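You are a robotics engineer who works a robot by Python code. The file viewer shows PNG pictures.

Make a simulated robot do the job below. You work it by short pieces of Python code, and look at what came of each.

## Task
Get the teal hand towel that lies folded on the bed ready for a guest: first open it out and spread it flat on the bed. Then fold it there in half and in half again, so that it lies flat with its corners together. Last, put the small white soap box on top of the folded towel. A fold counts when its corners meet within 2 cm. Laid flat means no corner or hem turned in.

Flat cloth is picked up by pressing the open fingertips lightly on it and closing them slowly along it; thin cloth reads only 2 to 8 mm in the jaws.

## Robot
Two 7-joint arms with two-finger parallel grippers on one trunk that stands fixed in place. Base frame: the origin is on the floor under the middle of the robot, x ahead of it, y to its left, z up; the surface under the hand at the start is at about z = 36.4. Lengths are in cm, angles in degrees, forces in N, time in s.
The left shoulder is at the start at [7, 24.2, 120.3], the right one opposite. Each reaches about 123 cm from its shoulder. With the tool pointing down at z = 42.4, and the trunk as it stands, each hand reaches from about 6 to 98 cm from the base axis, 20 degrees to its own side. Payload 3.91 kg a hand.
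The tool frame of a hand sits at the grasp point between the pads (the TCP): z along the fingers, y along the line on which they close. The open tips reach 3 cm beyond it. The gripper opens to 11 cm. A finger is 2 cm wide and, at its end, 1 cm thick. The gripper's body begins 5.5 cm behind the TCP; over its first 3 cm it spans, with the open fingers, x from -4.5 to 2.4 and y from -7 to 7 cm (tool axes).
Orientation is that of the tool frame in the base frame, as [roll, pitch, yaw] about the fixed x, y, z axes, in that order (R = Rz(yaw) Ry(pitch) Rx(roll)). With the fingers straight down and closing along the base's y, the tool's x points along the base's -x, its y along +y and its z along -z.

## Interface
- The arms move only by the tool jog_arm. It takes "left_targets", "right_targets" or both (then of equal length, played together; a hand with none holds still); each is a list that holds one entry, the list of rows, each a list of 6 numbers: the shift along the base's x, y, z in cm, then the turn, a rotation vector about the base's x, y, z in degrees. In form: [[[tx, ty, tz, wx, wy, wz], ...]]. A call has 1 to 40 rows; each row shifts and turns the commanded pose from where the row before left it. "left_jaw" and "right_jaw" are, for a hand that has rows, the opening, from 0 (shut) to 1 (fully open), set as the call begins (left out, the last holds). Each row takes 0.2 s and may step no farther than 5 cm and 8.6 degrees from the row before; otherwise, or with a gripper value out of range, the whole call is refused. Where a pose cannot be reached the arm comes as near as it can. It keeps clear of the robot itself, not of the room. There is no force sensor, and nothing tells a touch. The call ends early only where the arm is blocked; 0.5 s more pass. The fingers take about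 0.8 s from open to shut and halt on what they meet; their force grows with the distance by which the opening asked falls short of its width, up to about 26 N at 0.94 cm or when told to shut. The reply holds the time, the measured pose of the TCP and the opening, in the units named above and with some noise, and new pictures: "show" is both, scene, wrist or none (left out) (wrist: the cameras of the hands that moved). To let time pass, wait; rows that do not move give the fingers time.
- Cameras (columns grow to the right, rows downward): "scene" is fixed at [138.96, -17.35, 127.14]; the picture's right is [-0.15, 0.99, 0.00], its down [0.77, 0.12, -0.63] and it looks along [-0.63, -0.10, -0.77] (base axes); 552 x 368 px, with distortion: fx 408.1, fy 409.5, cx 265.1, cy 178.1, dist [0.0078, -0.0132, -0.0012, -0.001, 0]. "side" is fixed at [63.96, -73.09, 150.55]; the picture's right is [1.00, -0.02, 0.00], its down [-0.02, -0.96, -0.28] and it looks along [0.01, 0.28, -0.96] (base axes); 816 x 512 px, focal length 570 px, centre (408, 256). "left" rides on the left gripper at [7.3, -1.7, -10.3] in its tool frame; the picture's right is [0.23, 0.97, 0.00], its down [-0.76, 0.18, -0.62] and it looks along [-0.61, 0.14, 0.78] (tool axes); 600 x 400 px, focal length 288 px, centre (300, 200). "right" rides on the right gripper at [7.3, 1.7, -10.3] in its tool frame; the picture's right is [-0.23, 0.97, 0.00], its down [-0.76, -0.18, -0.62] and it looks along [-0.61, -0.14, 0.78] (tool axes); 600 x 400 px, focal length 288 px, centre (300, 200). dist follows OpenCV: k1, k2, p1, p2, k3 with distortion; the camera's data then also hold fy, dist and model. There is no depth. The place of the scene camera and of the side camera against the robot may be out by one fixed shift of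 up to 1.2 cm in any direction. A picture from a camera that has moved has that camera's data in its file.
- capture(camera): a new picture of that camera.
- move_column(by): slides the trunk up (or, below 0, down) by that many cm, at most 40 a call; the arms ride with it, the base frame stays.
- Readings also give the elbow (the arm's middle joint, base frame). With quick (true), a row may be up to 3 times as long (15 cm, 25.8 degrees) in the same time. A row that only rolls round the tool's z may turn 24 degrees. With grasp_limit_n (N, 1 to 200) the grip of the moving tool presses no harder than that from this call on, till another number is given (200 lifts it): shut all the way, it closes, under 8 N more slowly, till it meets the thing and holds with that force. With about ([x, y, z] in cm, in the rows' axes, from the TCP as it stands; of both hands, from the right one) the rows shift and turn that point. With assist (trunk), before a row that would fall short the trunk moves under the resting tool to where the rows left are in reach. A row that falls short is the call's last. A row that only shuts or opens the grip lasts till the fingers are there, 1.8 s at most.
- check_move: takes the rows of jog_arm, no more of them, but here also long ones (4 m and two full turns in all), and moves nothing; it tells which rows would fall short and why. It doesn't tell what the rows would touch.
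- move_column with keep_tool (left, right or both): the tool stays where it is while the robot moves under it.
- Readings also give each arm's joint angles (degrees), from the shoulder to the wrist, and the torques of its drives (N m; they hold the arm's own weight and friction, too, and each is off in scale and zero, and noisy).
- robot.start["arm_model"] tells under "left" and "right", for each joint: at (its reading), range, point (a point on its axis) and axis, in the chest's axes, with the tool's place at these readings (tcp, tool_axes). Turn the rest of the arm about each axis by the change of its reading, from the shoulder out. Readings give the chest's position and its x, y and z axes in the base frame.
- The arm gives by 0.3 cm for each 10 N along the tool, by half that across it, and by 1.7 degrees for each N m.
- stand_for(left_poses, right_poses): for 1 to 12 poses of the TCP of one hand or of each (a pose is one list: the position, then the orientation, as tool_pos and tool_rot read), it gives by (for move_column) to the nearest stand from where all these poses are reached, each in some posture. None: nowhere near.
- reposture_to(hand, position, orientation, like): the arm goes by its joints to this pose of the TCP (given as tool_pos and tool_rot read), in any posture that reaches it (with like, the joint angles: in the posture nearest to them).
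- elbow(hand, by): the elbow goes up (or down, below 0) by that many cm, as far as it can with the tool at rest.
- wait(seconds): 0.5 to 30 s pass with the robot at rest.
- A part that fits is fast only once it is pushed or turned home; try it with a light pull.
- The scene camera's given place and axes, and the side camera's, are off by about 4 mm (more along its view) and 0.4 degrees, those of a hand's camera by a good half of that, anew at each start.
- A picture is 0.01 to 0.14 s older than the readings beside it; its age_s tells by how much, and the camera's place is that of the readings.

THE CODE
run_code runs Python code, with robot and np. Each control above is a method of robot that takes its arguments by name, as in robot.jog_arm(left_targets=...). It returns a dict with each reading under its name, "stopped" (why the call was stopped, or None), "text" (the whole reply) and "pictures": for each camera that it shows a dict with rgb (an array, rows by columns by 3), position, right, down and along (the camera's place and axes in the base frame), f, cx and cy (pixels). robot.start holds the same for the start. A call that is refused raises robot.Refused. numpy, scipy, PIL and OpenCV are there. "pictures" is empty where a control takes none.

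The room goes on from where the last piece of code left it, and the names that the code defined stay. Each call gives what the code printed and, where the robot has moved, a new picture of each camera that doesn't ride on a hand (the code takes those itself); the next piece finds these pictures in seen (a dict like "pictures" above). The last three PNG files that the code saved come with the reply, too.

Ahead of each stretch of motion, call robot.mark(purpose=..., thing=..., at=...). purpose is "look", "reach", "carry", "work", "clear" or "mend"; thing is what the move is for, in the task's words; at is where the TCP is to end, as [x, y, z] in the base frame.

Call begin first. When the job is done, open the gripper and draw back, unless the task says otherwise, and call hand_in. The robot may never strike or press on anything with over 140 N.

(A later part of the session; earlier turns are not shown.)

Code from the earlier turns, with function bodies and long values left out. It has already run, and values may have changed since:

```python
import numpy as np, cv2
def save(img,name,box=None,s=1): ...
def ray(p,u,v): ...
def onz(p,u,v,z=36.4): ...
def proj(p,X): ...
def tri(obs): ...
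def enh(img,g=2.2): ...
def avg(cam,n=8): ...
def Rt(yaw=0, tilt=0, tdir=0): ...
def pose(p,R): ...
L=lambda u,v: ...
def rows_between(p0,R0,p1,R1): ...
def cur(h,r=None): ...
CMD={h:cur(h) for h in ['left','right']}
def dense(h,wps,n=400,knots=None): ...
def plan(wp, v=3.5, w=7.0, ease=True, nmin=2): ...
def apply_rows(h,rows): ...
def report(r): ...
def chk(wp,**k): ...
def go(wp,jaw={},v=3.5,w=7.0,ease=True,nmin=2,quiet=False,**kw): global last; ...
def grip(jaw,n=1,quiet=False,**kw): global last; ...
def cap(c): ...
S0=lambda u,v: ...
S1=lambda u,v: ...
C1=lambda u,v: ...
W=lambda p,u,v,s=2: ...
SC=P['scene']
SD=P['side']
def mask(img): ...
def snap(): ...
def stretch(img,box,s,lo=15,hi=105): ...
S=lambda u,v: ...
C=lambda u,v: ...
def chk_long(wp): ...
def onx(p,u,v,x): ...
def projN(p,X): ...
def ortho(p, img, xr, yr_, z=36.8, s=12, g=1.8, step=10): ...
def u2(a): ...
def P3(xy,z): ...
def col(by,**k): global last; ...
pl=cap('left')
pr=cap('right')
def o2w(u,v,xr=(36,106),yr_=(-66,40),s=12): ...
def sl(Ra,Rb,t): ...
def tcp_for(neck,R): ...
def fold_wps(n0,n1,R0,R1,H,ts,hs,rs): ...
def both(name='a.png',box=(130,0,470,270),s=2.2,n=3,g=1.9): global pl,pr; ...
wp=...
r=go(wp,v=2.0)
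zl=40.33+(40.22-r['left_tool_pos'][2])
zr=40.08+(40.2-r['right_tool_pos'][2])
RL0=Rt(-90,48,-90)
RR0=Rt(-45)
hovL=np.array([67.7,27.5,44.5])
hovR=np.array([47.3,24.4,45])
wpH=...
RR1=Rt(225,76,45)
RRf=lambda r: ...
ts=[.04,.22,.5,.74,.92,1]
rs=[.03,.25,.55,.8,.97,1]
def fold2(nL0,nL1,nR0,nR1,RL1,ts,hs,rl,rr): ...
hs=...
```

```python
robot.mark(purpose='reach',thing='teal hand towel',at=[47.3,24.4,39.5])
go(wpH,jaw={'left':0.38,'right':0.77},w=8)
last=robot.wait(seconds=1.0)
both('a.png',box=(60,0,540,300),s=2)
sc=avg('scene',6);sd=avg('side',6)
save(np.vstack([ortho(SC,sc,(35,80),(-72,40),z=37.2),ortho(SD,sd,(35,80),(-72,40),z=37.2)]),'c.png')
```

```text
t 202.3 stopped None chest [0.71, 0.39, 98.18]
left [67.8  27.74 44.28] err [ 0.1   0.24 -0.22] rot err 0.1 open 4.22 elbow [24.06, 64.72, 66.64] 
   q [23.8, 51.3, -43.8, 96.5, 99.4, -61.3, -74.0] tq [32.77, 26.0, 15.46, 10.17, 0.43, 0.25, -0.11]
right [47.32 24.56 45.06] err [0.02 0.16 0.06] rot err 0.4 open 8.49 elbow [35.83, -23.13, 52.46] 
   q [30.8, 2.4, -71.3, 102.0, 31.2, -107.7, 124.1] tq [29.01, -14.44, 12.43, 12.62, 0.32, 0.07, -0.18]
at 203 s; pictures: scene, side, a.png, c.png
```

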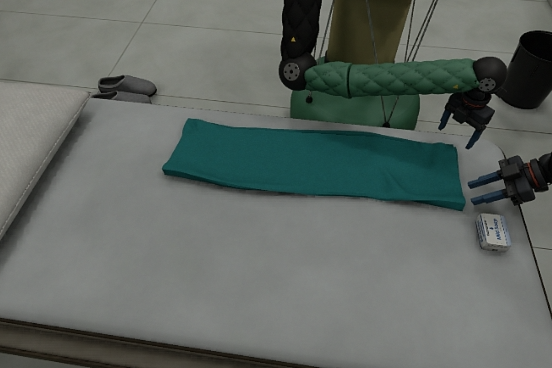

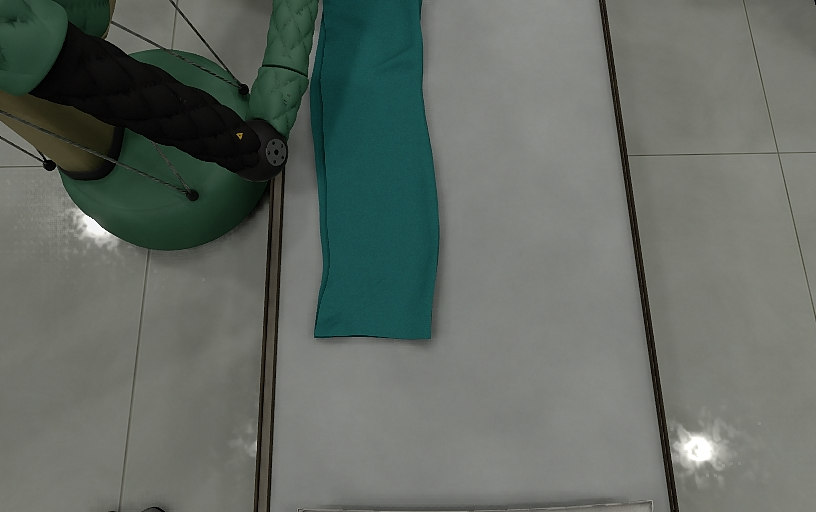

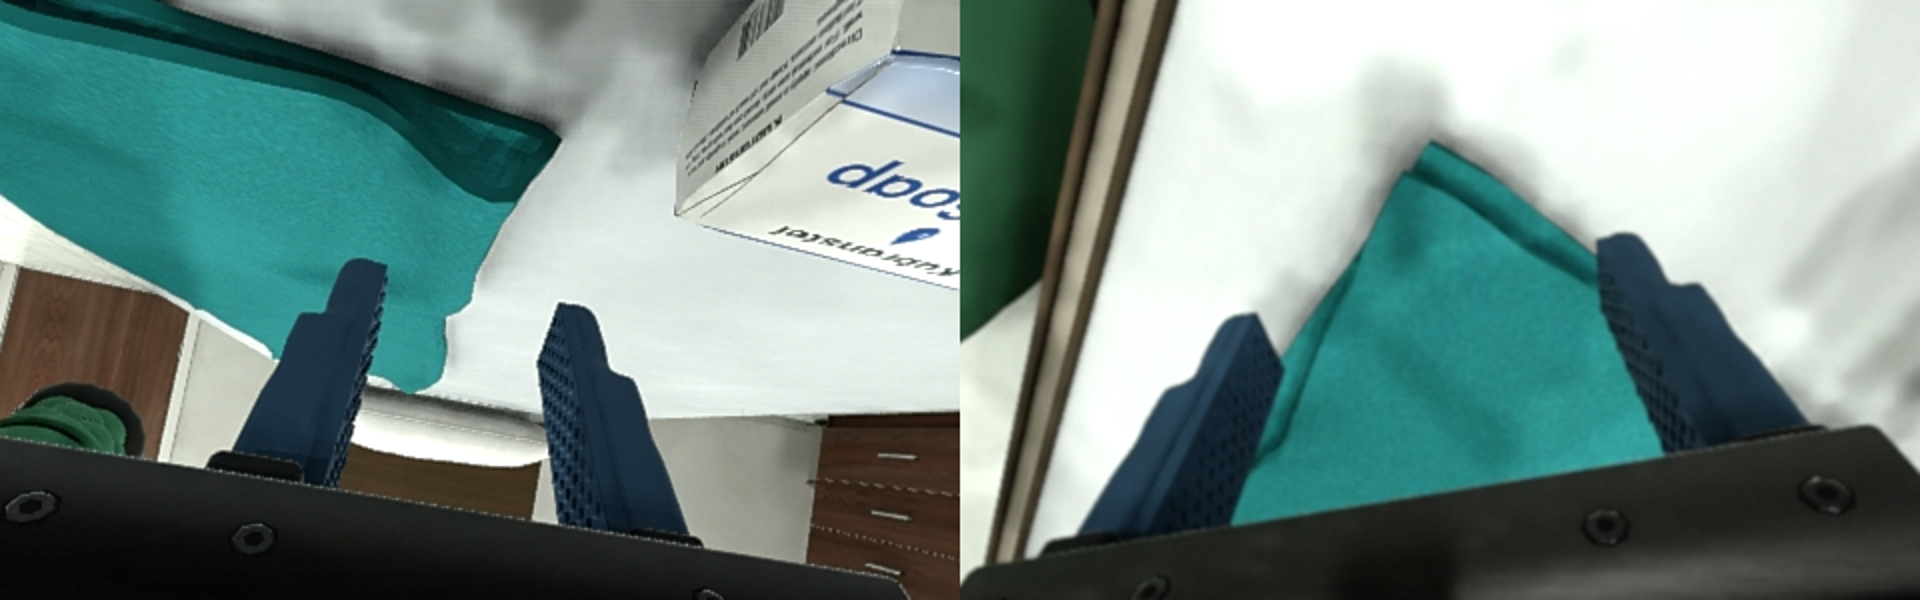

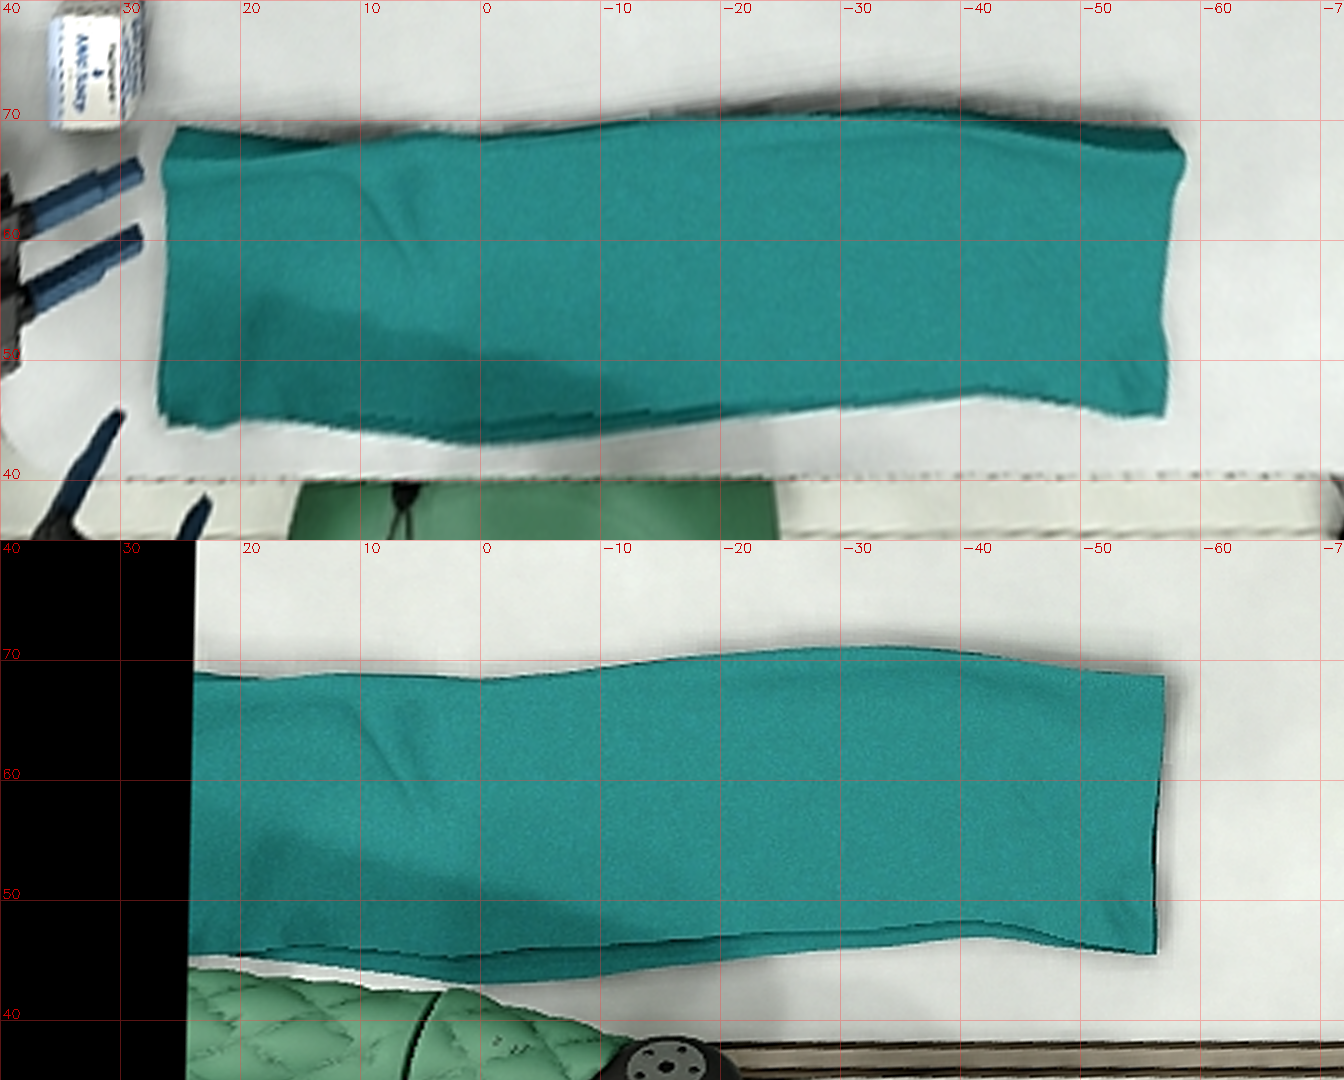

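```python
Rr=lambda u,v:(pr,(u-960)/2+60-.5,v/2-.5)
Ll=lambda u,v:(pl,u/2+60-.5,v/2-.5)
print('D',onz(*Rr(1431,142),36.8),'C',onz(*Rr(1408,173),37.4))
for uv in [(1520,192),(1595,250),(1310,320),(1290,348)]: print('bot',onz(*Rr(*uv),36.8))
for uv in [(1500,222),(1595,285),(1360,260),(1280,440)]: print('top',onz(*Rr(*uv),37.4))
save(enh(sc,2.2),'a.png',(430,165,500,225),14)
save(enh(pr['rgb'],2),'b.png',(220,40,400,200),6)
for uv,z in [((558,138),36.8),((515,200),39),((350,92),37.5),((350,70),36.8)]: print(onz(*Ll(*uv),z))
```

```text
D [45.78 26.59 36.8 ] C [45.57 25.6  37.4 ]
bot [48.98 26.79 36.8 ]
bot [52.33 26.56 36.8 ]
bot [45.17 18.88 36.8 ]
bot [45.02 17.32 36.8 ]
top [48.83 25.82 37.4 ]
top [52.9  25.72 37.4 ]
top [45.61 22.29 37.4 ]
top [46.4  13.17 37.4 ]
[69.21 24.92 36.8 ]
[68.25 25.28 39.  ]
[63.56 25.81 37.5 ]
[63.42 25.58 36.8 ]
at 203 s; pictures: a.png, b.png
```

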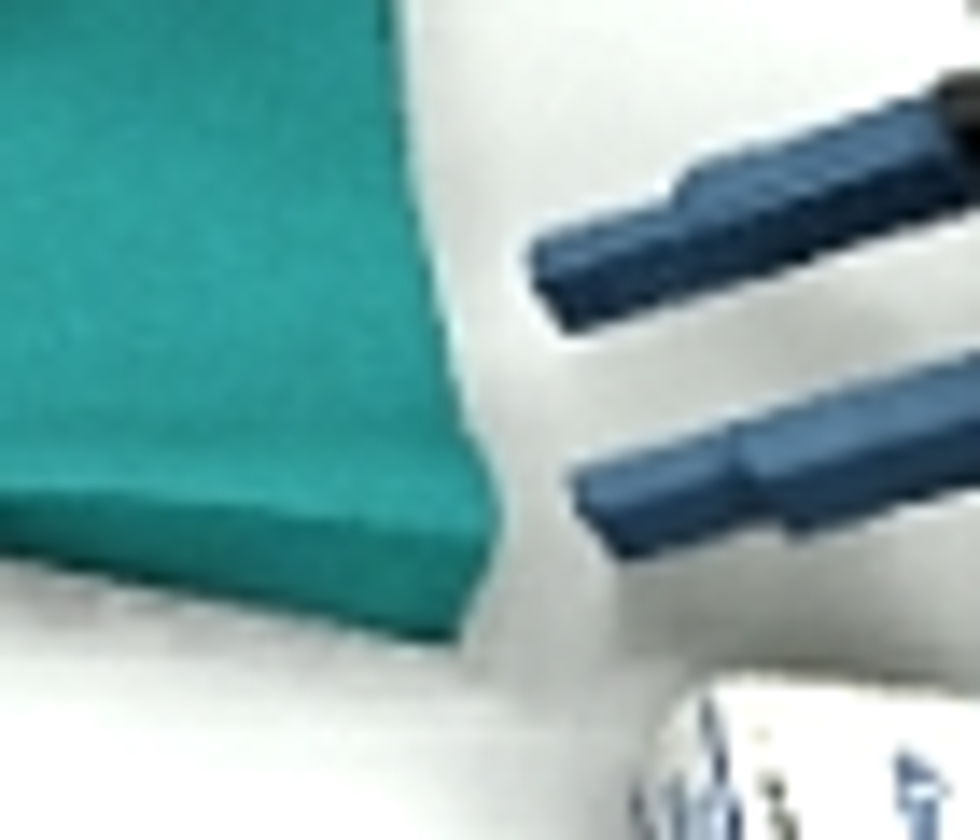

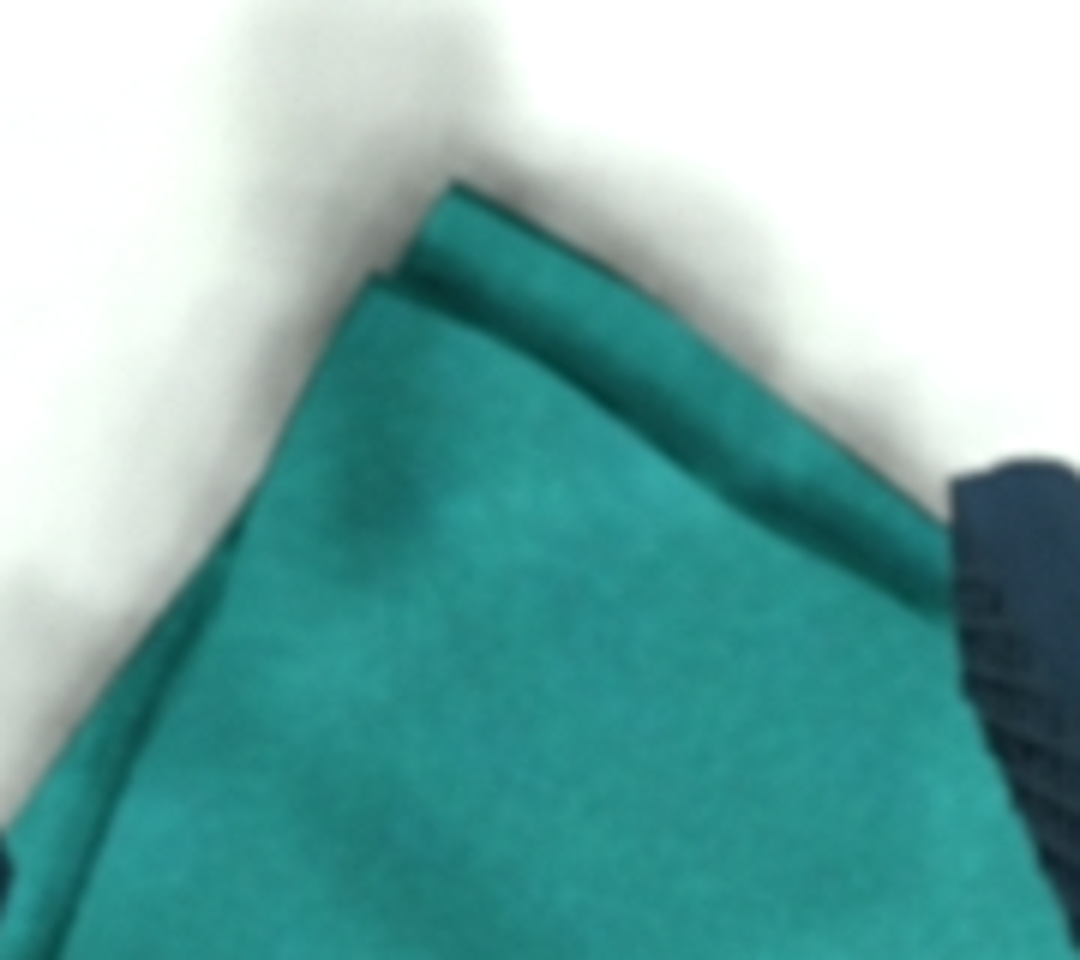

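```python
E=np.array([45.55,26.7]);gR=E+3.0*u2(-45);hR=gR+3.7*u2(-45)
gL=np.array([67.45,24.3,39.9]);hL=gL+[-1.5,0,0]
wpd={'left':[(gL+[0,0.6,1.8],),(gL,)],'right':[(P3(gR,41.2),),(P3(gR,39.3),)]}
wpc={'left':[(hL,),(hL,)],'right':[(P3(gR+1.5*u2(-45),39.3),),(P3(hR,39.3),)]}
if chk({h:wpd[h]+wpc[h] for h in wpd},v=1.8):
    go(wpd,v=1.8)
    both('a.png',box=(100,0,500,280),s=2.2)
    robot.mark(purpose='work',thing='teal hand towel',at=P3(hR,39.3))
    go(wpc,jaw={'left':0,'right':0},v=0.14,ease=False,grasp_limit_n=7)
    both('b.png',box=(100,0,500,280),s=2.2)
```

```text
8 rows: every row is in reach
t 205.0 stopped None chest [0.64, 0.34, 98.27]
left [67.33 24.59 39.71] err [-0.12  0.29 -0.19] rot err 0.3 open 4.22 elbow [24.49, 62.51, 63.85] 
   q [22.8, 47.6, -45.4, 93.8, 96.6, -59.4, -75.0] tq [31.93, 23.59, 13.26, 11.36, 0.23, 0.06, -0.07]
right [47.69 24.67 39.35] err [0.02 0.09 0.05] rot err 0.4 open 8.48 elbow [34.8, -23.43, 51.82] 
   q [29.4, 2.8, -73.0, 96.9, 29.4, -102.0, 122.3] tq [27.98, -13.79, 12.03, 13.01, 0.21, 0.02, -0.19]
t 210.7 stopped None chest [0.64, 0.31, 98.27]
left [66.03 24.55 39.8 ] err [ 0.08  0.25 -0.1 ] rot err 0.5 open 1.33 elbow [23.41, 63.18, 64.42] 
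   q [21.5, 48.4, -45.1, 95.5, 96.5, -58.4, -74.6] tq [28.27, 25.28, 12.66, 9.95, 0.17, 0.05, -0.03]
right [50.49 21.99 39.43] err [0.2  0.03 0.13] rot err 0.5 open 1.65 elbow [35.15, -25.37, 52.22] 
   q [30.2, 5.0, -71.1, 97.1, 30.5, -101.6, 119.7] tq [30.6, -11.55, 12.54, 11.89, 0.14, -0.1, -0.28]
at 211 s; pictures: scene, side, a.png, b.png
```

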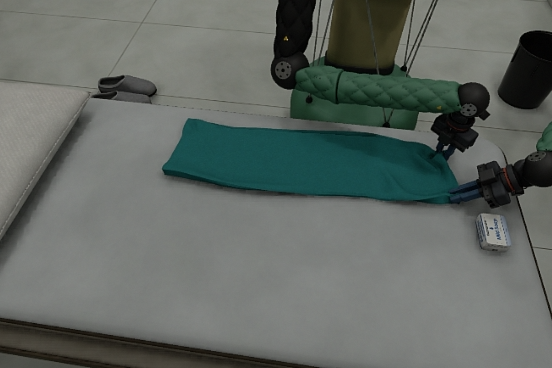

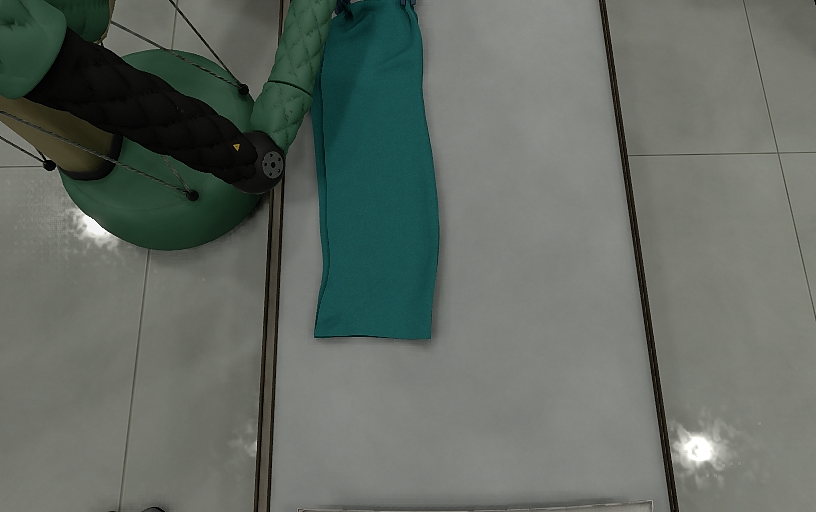

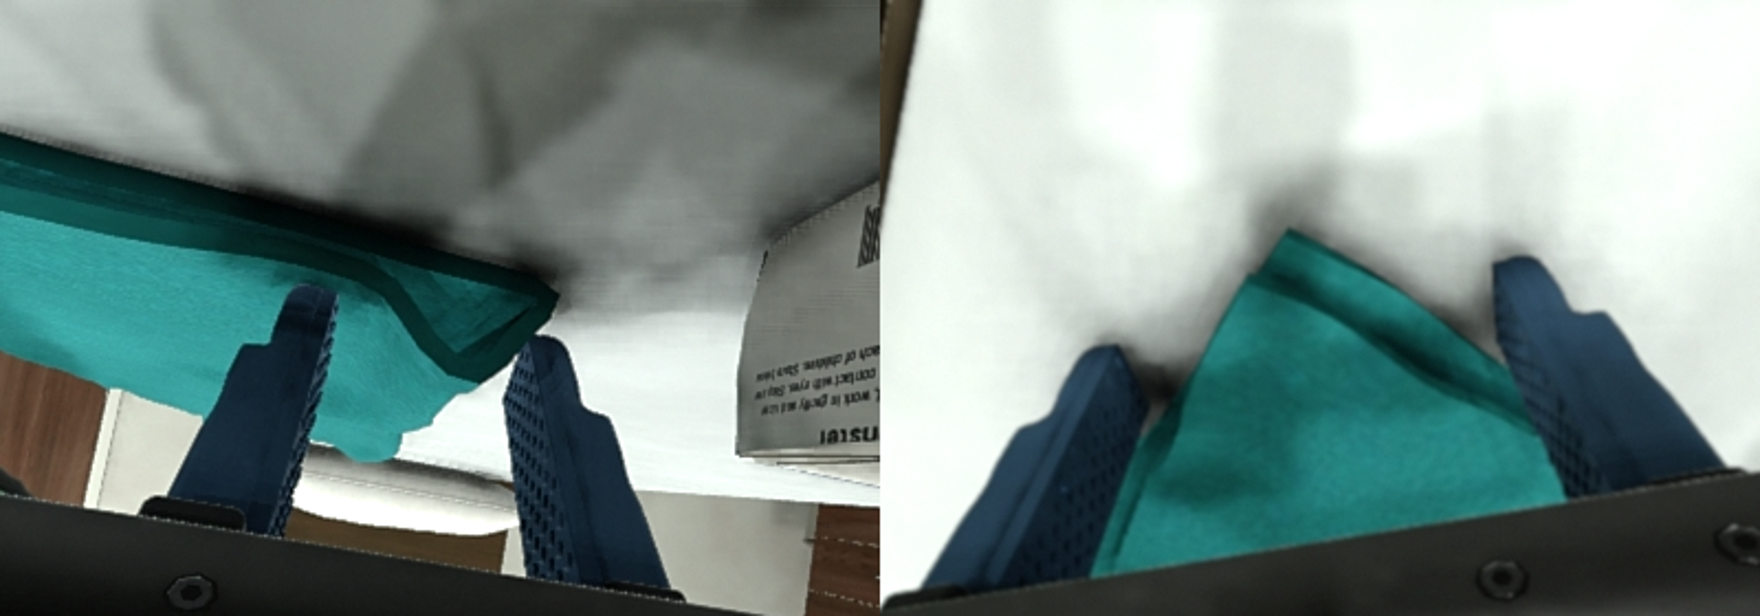

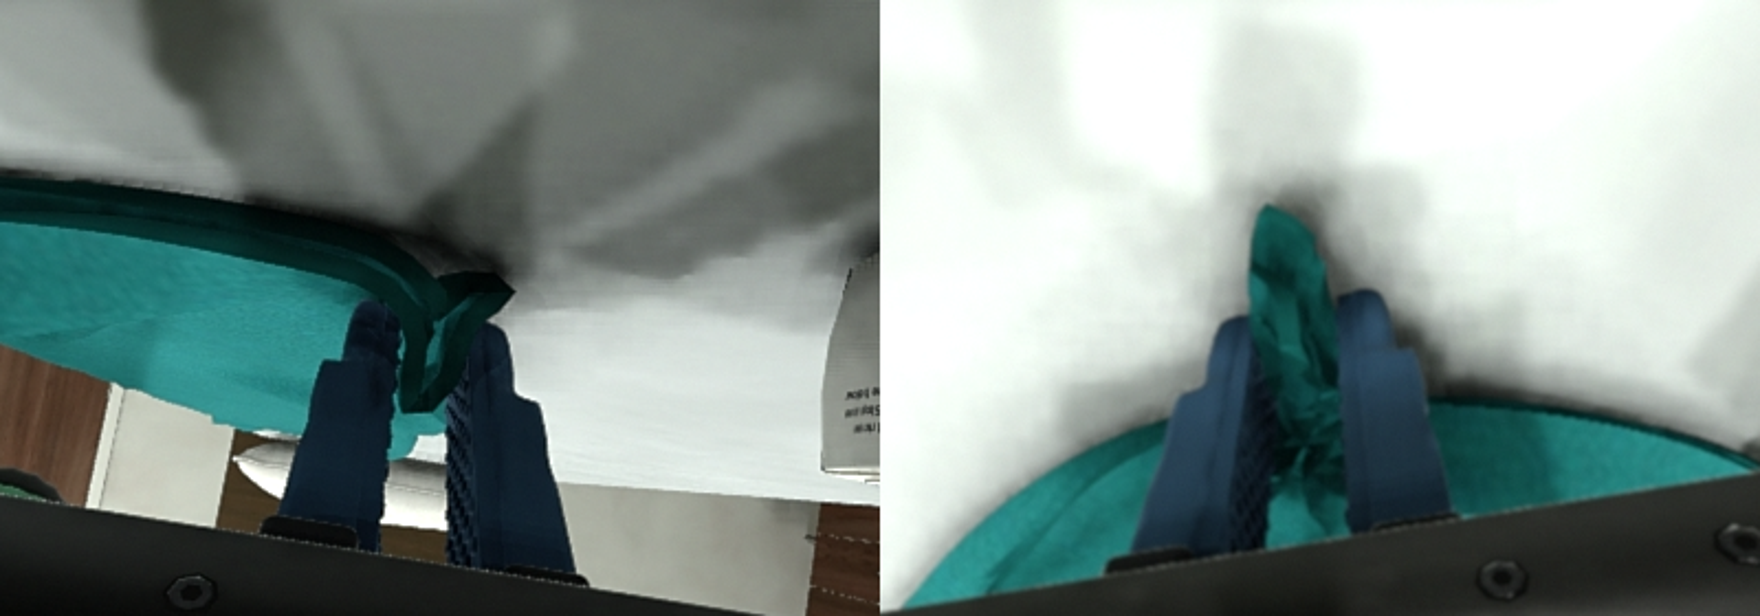

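```python
grip({'left':0,'right':0},quiet=True)
grip({'left':0,'right':0},grasp_limit_n=18)
pL=CMD['left'][0].copy();pR=CMD['right'][0].copy()
DR=16.0
wp={'left':[(pL+[0,0.3,2],),(pL+[0,3,4.5],)],'right':[(pR+[0,0.3,2],),(pR+[0,3,4.5],)]}
robot.mark(purpose='work',thing='teal hand towel',at=list(pR+[0,DR,4.5]))
if chk({'left':wp['left']+[(pL+[0,DR+1,4.5],)],'right':wp['right']+[(pR+[0,DR+1,4.5],)]}):
    go(wp,v=1.8)
    both('a.png',box=(100,0,500,280),s=2.2)
    save(enh(avg('scene',4),2),'b.png',(380,90,552,230),7)
```

```text
t 211.8 stopped None chest [0.62, 0.31, 98.27]
left [66.01 24.53 39.8 ] err [ 0.06  0.23 -0.1 ] rot err 0.3 open 1.06 elbow [23.41, 63.18, 64.42] 
   q [21.5, 48.5, -45.2, 95.6, 96.2, -58.3, -74.5] tq [29.41, 24.23, 13.57, 10.2, -0.01, 0.27, -0.14]
right [50.46 21.96 39.43] err [ 0.17 -0.    0.13] rot err 0.4 open 1.29 elbow [35.15, -25.37, 52.22] 
   q [30.2, 5.0, -71.2, 97.3, 30.1, -101.5, 119.8] tq [28.73, -12.42, 12.0, 11.62, 0.52, -0.03, -0.21]
8 rows: every row is in reach
t 213.5 stopped None chest [0.67, 0.43, 98.23]
left [66.13 27.57 44.16] err [ 0.18  0.27 -0.24] rot err 0.2 open 1.04 elbow [22.19, 65.53, 66.63] 
   q [22.0, 52.3, -43.2, 98.9, 98.7, -60.1, -73.2] tq [31.38, 27.91, 15.6, 10.75, 0.4, 0.2, -0.06]
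right [50.53 24.82 43.87] err [ 0.24 -0.14  0.07] rot err 0.2 open 1.28 elbow [36.92, -22.39, 52.93] 
   q [32.2, 1.9, -70.6, 98.0, 31.7, -105.3, 121.7] tq [30.61, -15.68, 12.07, 13.25, 0.38, 0.16, -0.33]
at 214 s; pictures: scene, side, a.png, b.png
```

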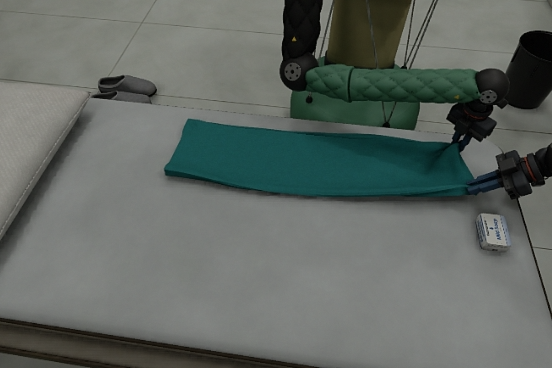

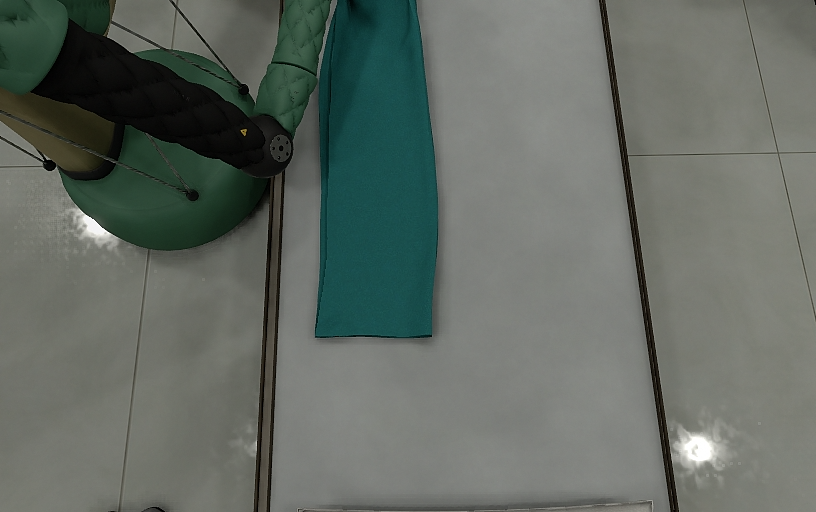

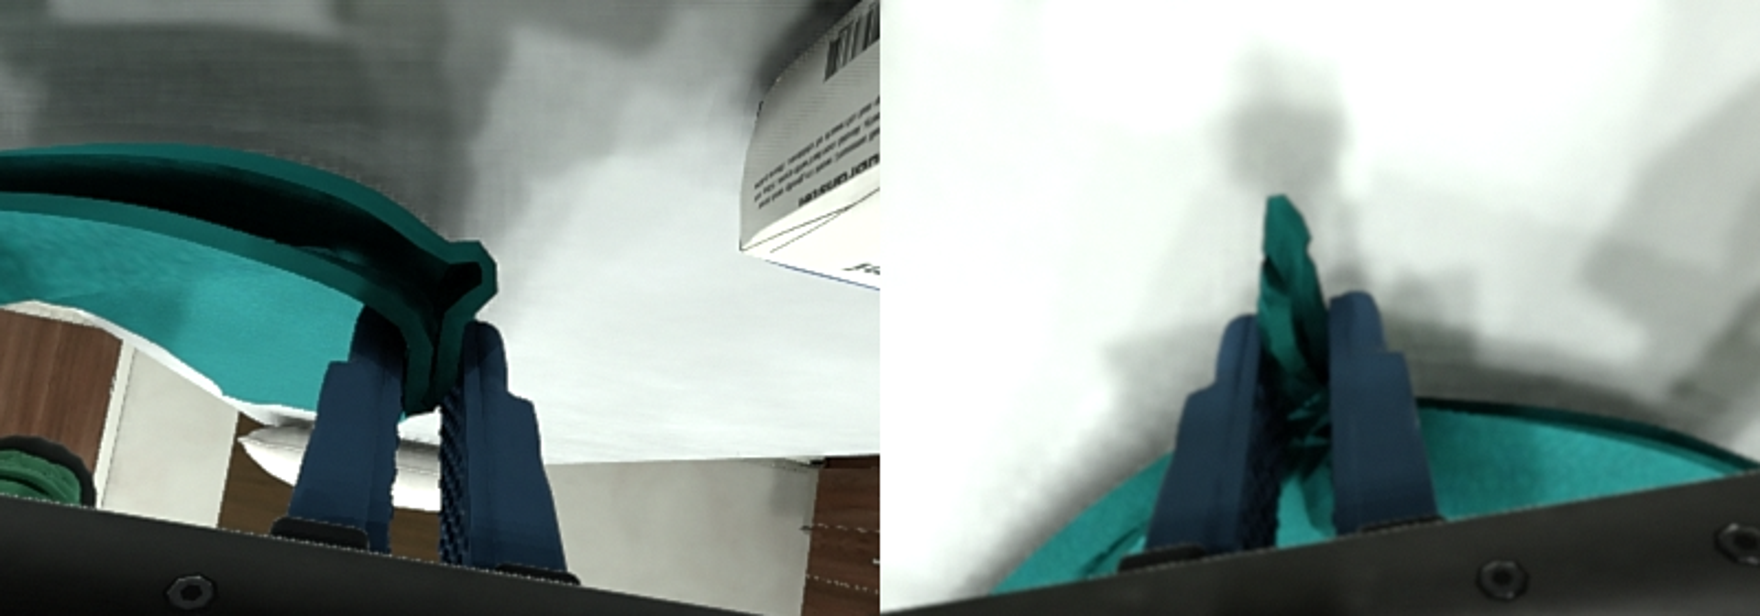

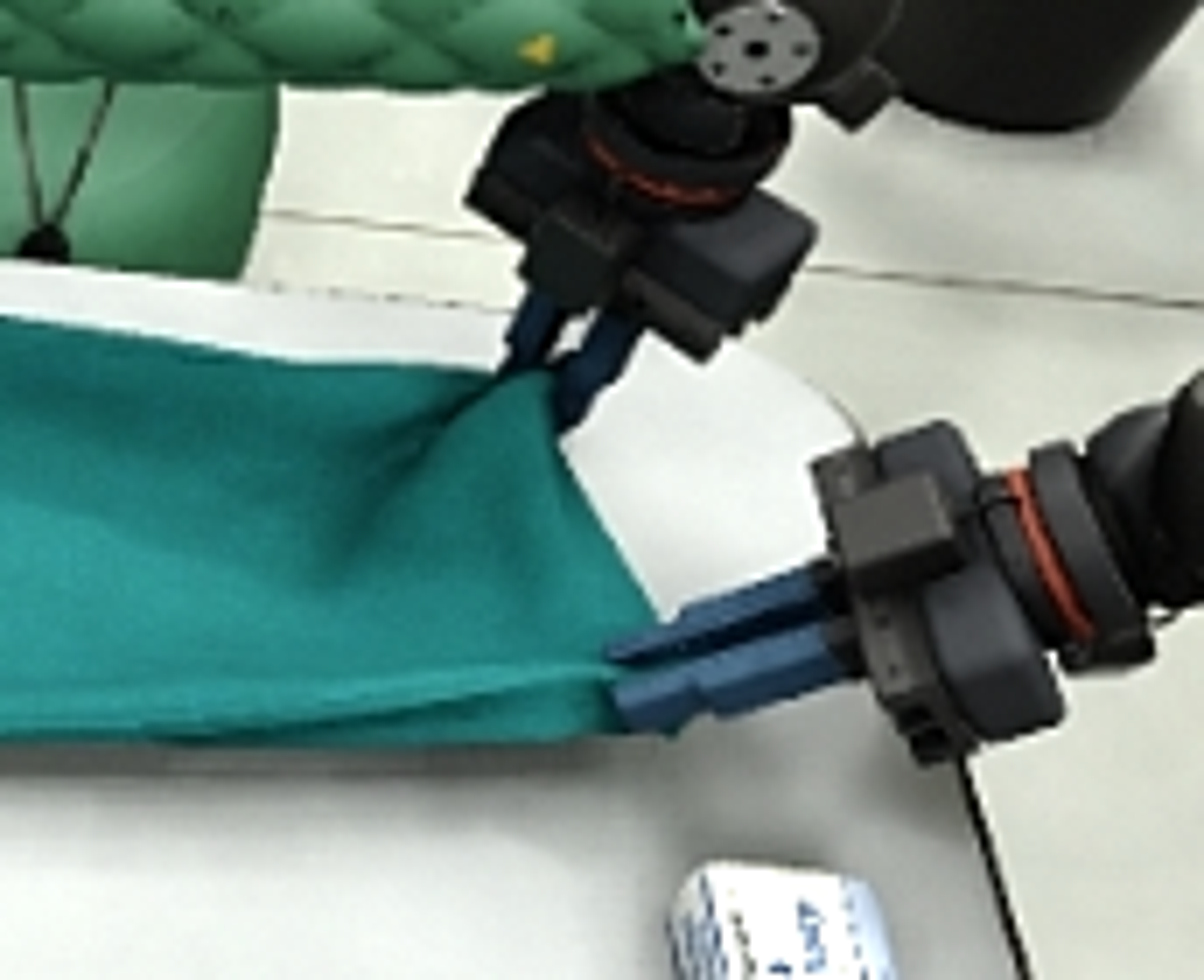

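```python
o0=ortho(SD,avg('side',5),(40,75),(-62,-30),z=37.2,s=22,step=5,g=2.2)
go({'left':[(pL+[0,9.5,4.5],)],'right':[(pR+[0,9.5,4.5],)]},v=1.8)
o1=ortho(SD,avg('side',5),(40,75),(-62,-30),z=37.2,s=22,step=5,g=2.2)
save(np.hstack([o0,o1]),'a.png')
```

```text
t 215.3 stopped None chest [0.7, 0.48, 98.22]
left [66.  33.9 44.1] err [ 0.05  0.1  -0.3 ] rot err 0.2 open 1.04 elbow [20.47, 67.58, 68.82] 
   q [19.9, 55.6, -40.2, 96.1, 103.5, -62.3, -79.5] tq [29.47, 30.98, 16.65, 9.92, 0.53, 0.16, -0.15]
right [50.44 31.43 43.83] err [ 0.15 -0.03  0.03] rot err 0.1 open 1.28 elbow [37.41, -16.38, 54.0] 
   q [33.2, -4.6, -71.7, 91.0, 30.7, -104.2, 122.3] tq [30.12, -19.82, 11.85, 12.52, 0.37, 0.14, -0.24]
at 216 s; pictures: scene, side, a.png
```

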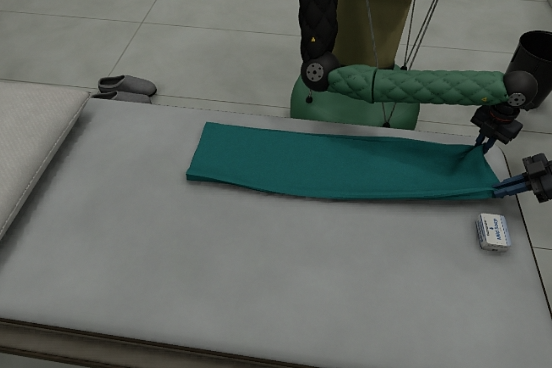

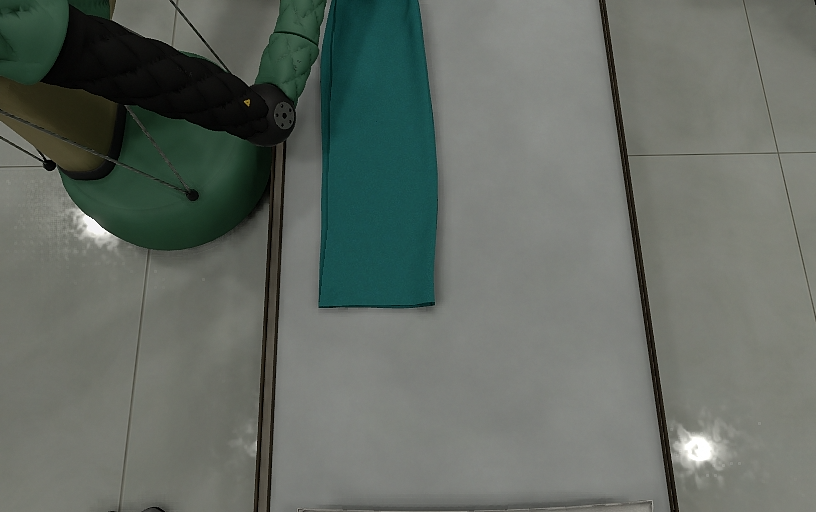

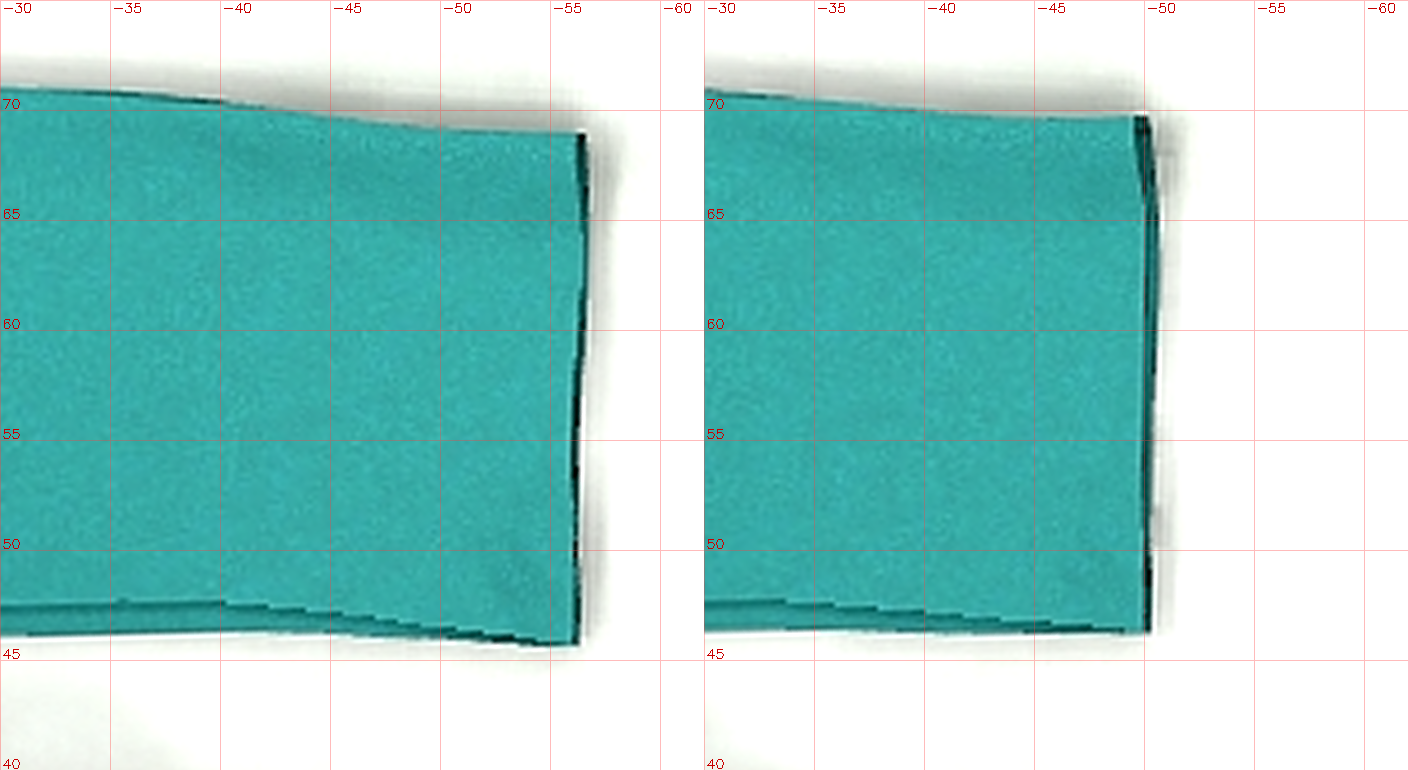

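```python
wp={'left':[(pL+[0,17,4.5],)],'right':[(pR+[0,17,4.5],)]}
if chk(wp):
    go(wp,v=2.0)
    sd=avg('side',5);sc=avg('scene',5)
    save(np.hstack([ortho(SD,sd,(40,75),(-55,-23),z=37.2,s=22,step=5,g=2.2),ortho(SC,sc,(40,75),(-55,-23),z=37.2,s=22,step=5,g=2.2)]),'a.png')
    both('b.png',box=(100,0,500,280),s=2.2)
```

```text
5 rows: every row is in reach
t 217.2 stopped None chest [0.66, 0.66, 98.21]
left [65.94 41.53 44.09] err [-0.01  0.23 -0.31] rot err 0.4 open 1.04 elbow [19.07, 69.26, 70.96] 
   q [18.6, 59.0, -37.8, 91.9, 108.8, -65.3, -86.6] tq [29.57, 34.78, 15.58, 7.62, 0.41, 0.03, -0.09]
right [50.4  38.88 43.92] err [ 0.11 -0.08  0.12] rot err 0.1 open 1.28 elbow [37.52, -9.07, 55.82] 
   q [34.6, -12.2, -72.6, 81.6, 29.8, -102.1, 122.4] tq [31.51, -24.9, 11.22, 12.68, 0.44, 0.11, -0.21]
at 217 s; pictures: scene, side, a.png, b.png
```

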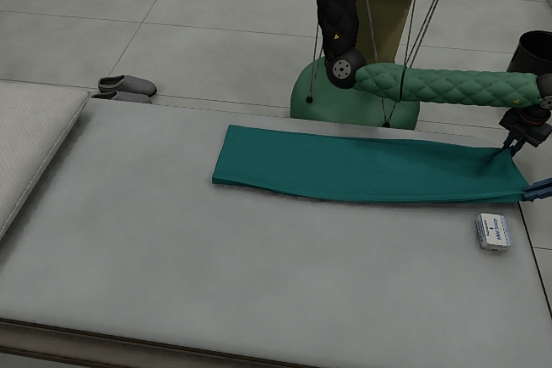

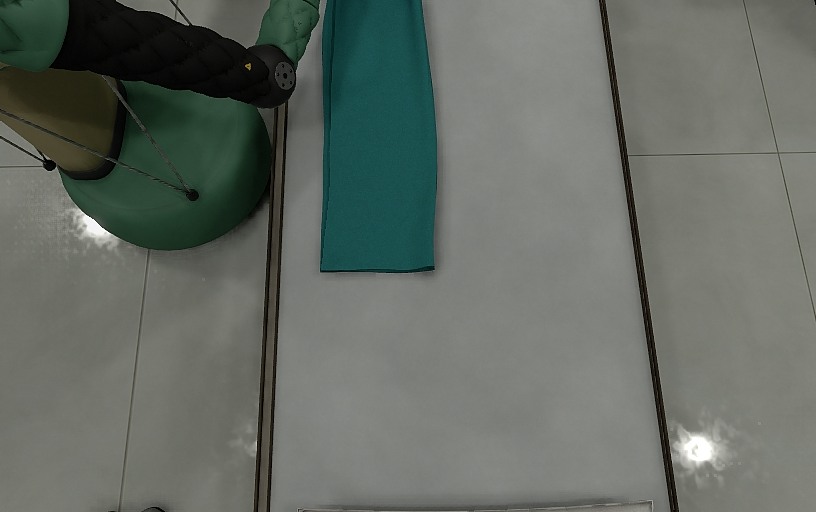

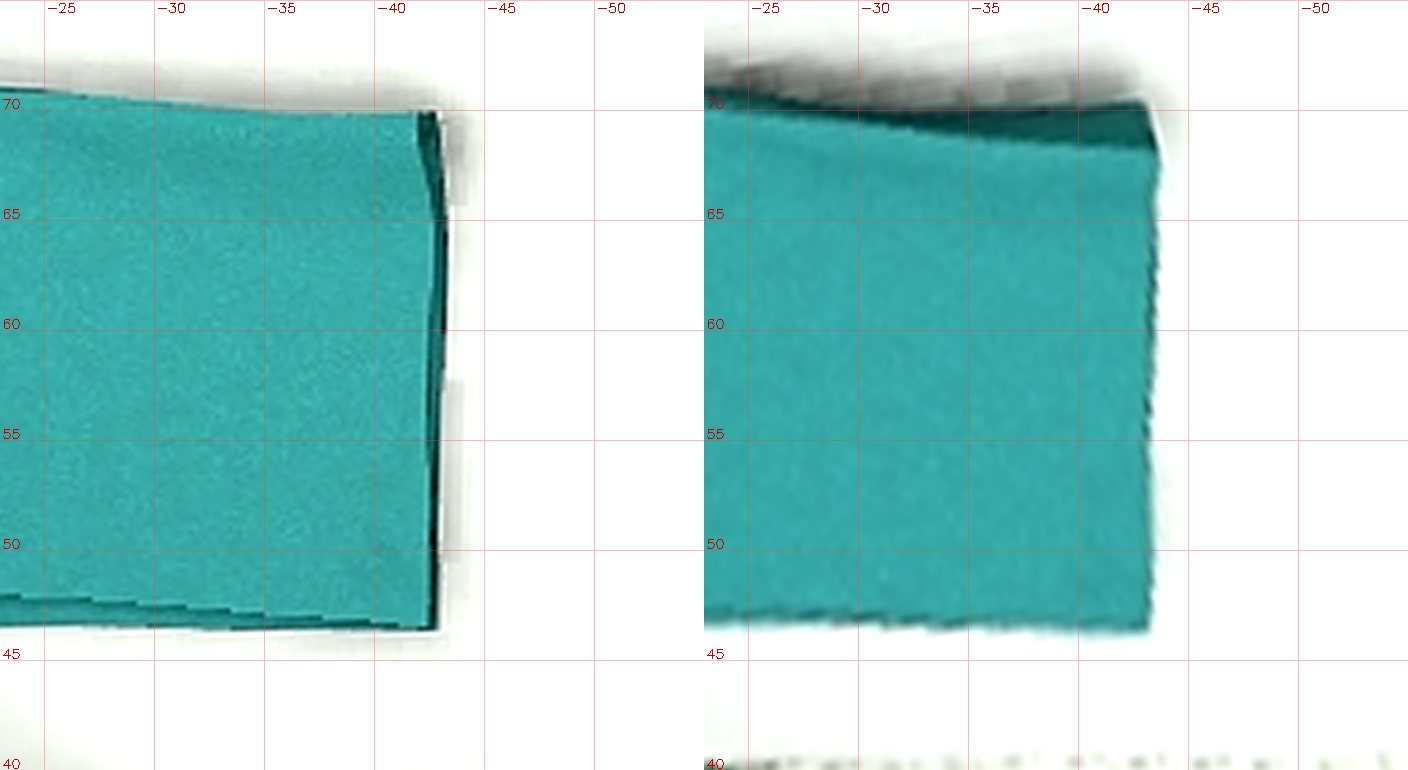

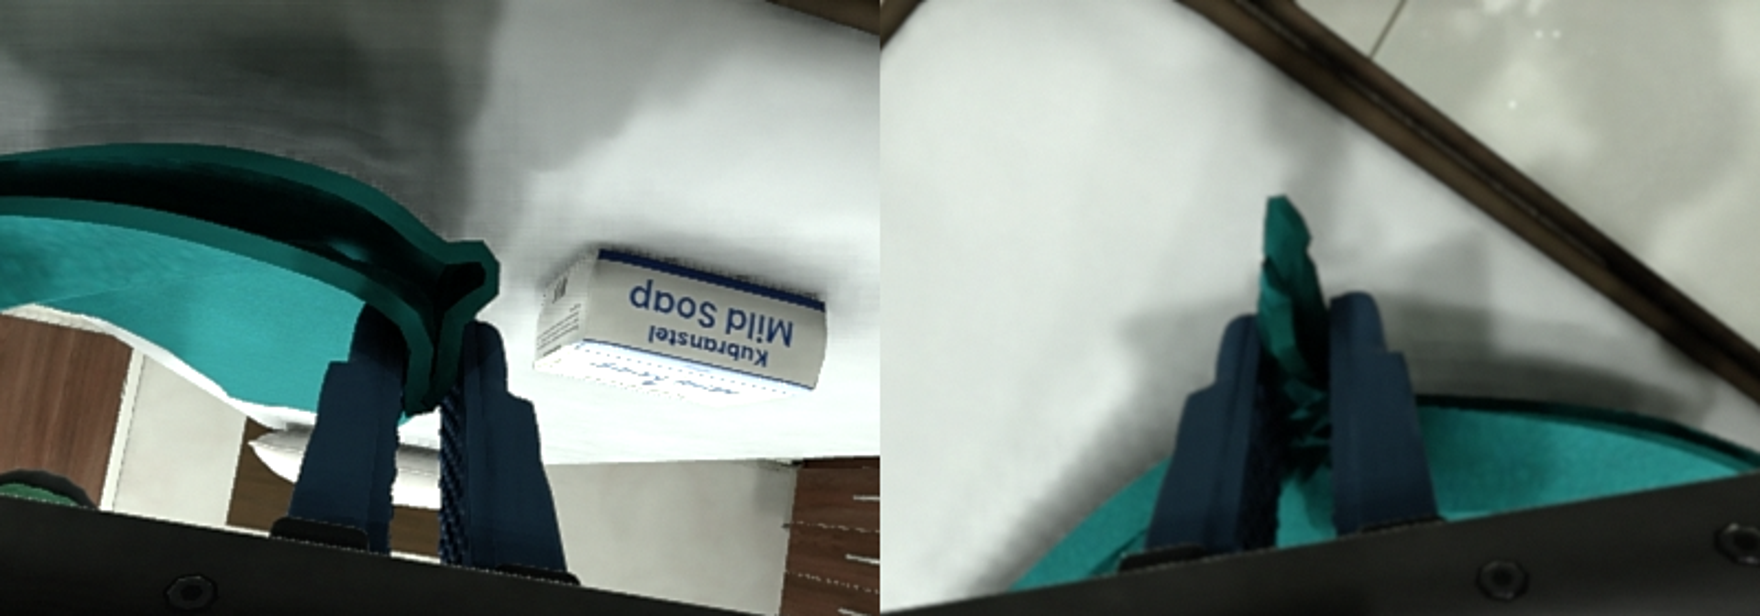

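```python
nL0=CMD['left'][0]+RL0.apply([0,0,3]);nR0=CMD['right'][0]+RR0.apply([-1,0,3]);print(nL0,nR0)
ts=[.06,.25,.5,.72,.9,1];hs=[8,20,33,22,9.5,2.8];rl=[.03,.25,.55,.8,.97,1];rr=[.02,.2,.45,.75,.97,1]
best=None
for tl in [17,14,11,8]:
    w2=fold2(nL0,[66.8,-38.2,40],nR0,[51.65,-37.8,40],Rt(-90,tl,90),ts,hs,rl,rr)
    print(tl,w2['left'][-1][0],w2['right'][-1][0])
    if chk(w2,v=3.0,w=6): best=tl;break
if best:
    robot.mark(purpose='work',thing='teal hand towel',at=list(w2['right'][-1][0]))
    go({h:w2[h][:5] for h in w2},v=3.0,w=6)
    both('b.png',box=(0,0,600,400),s=1.4)
    sd=avg('side',4);sc=avg('scene',4)
    save(np.hstack([ortho(SD,sd,(35,80),(-55,10),z=37.6,s=13,step=5,g=2.2),ortho(SC,sc,(35,80),(-55,10),z=37.6,s=13,step=5,g=2.2)]),'a.png')
```

```text
[65.95 39.07 42.39] [50.99 38.26 40.8 ]
17 [ 66.8  -39.08  42.87] [ 49.76 -39.69  41.7 ]
36 rows: every row is in reach
t 224.3 stopped None chest [0.48, -0.38, 98.09]
left [ 66.63 -31.22  49.45] err [-0.09  0.03 -0.15] rot err 0.5 open 1.07 elbow [53.92, 12.3, 74.16] 
   q [62.9, -8.8, -89.5, 69.6, 60.6, -99.6, -10.5] tq [53.18, -9.83, 16.4, 5.63, -1.27, -0.43, -0.16]
right [ 49.99 -32.37  48.68] err [ 0.22 -0.29  0.2 ] rot err 0.3 open 1.06 elbow [-12.81, -46.63, 52.71] 
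   q [-27.8, 23.3, 11.6, 121.5, 89.6, -48.6, 109.9] tq [-5.37, 18.17, 9.4, 13.03, 1.15, -0.07, -0.08]
at 224 s; pictures: scene, side, b.png, a.png
```

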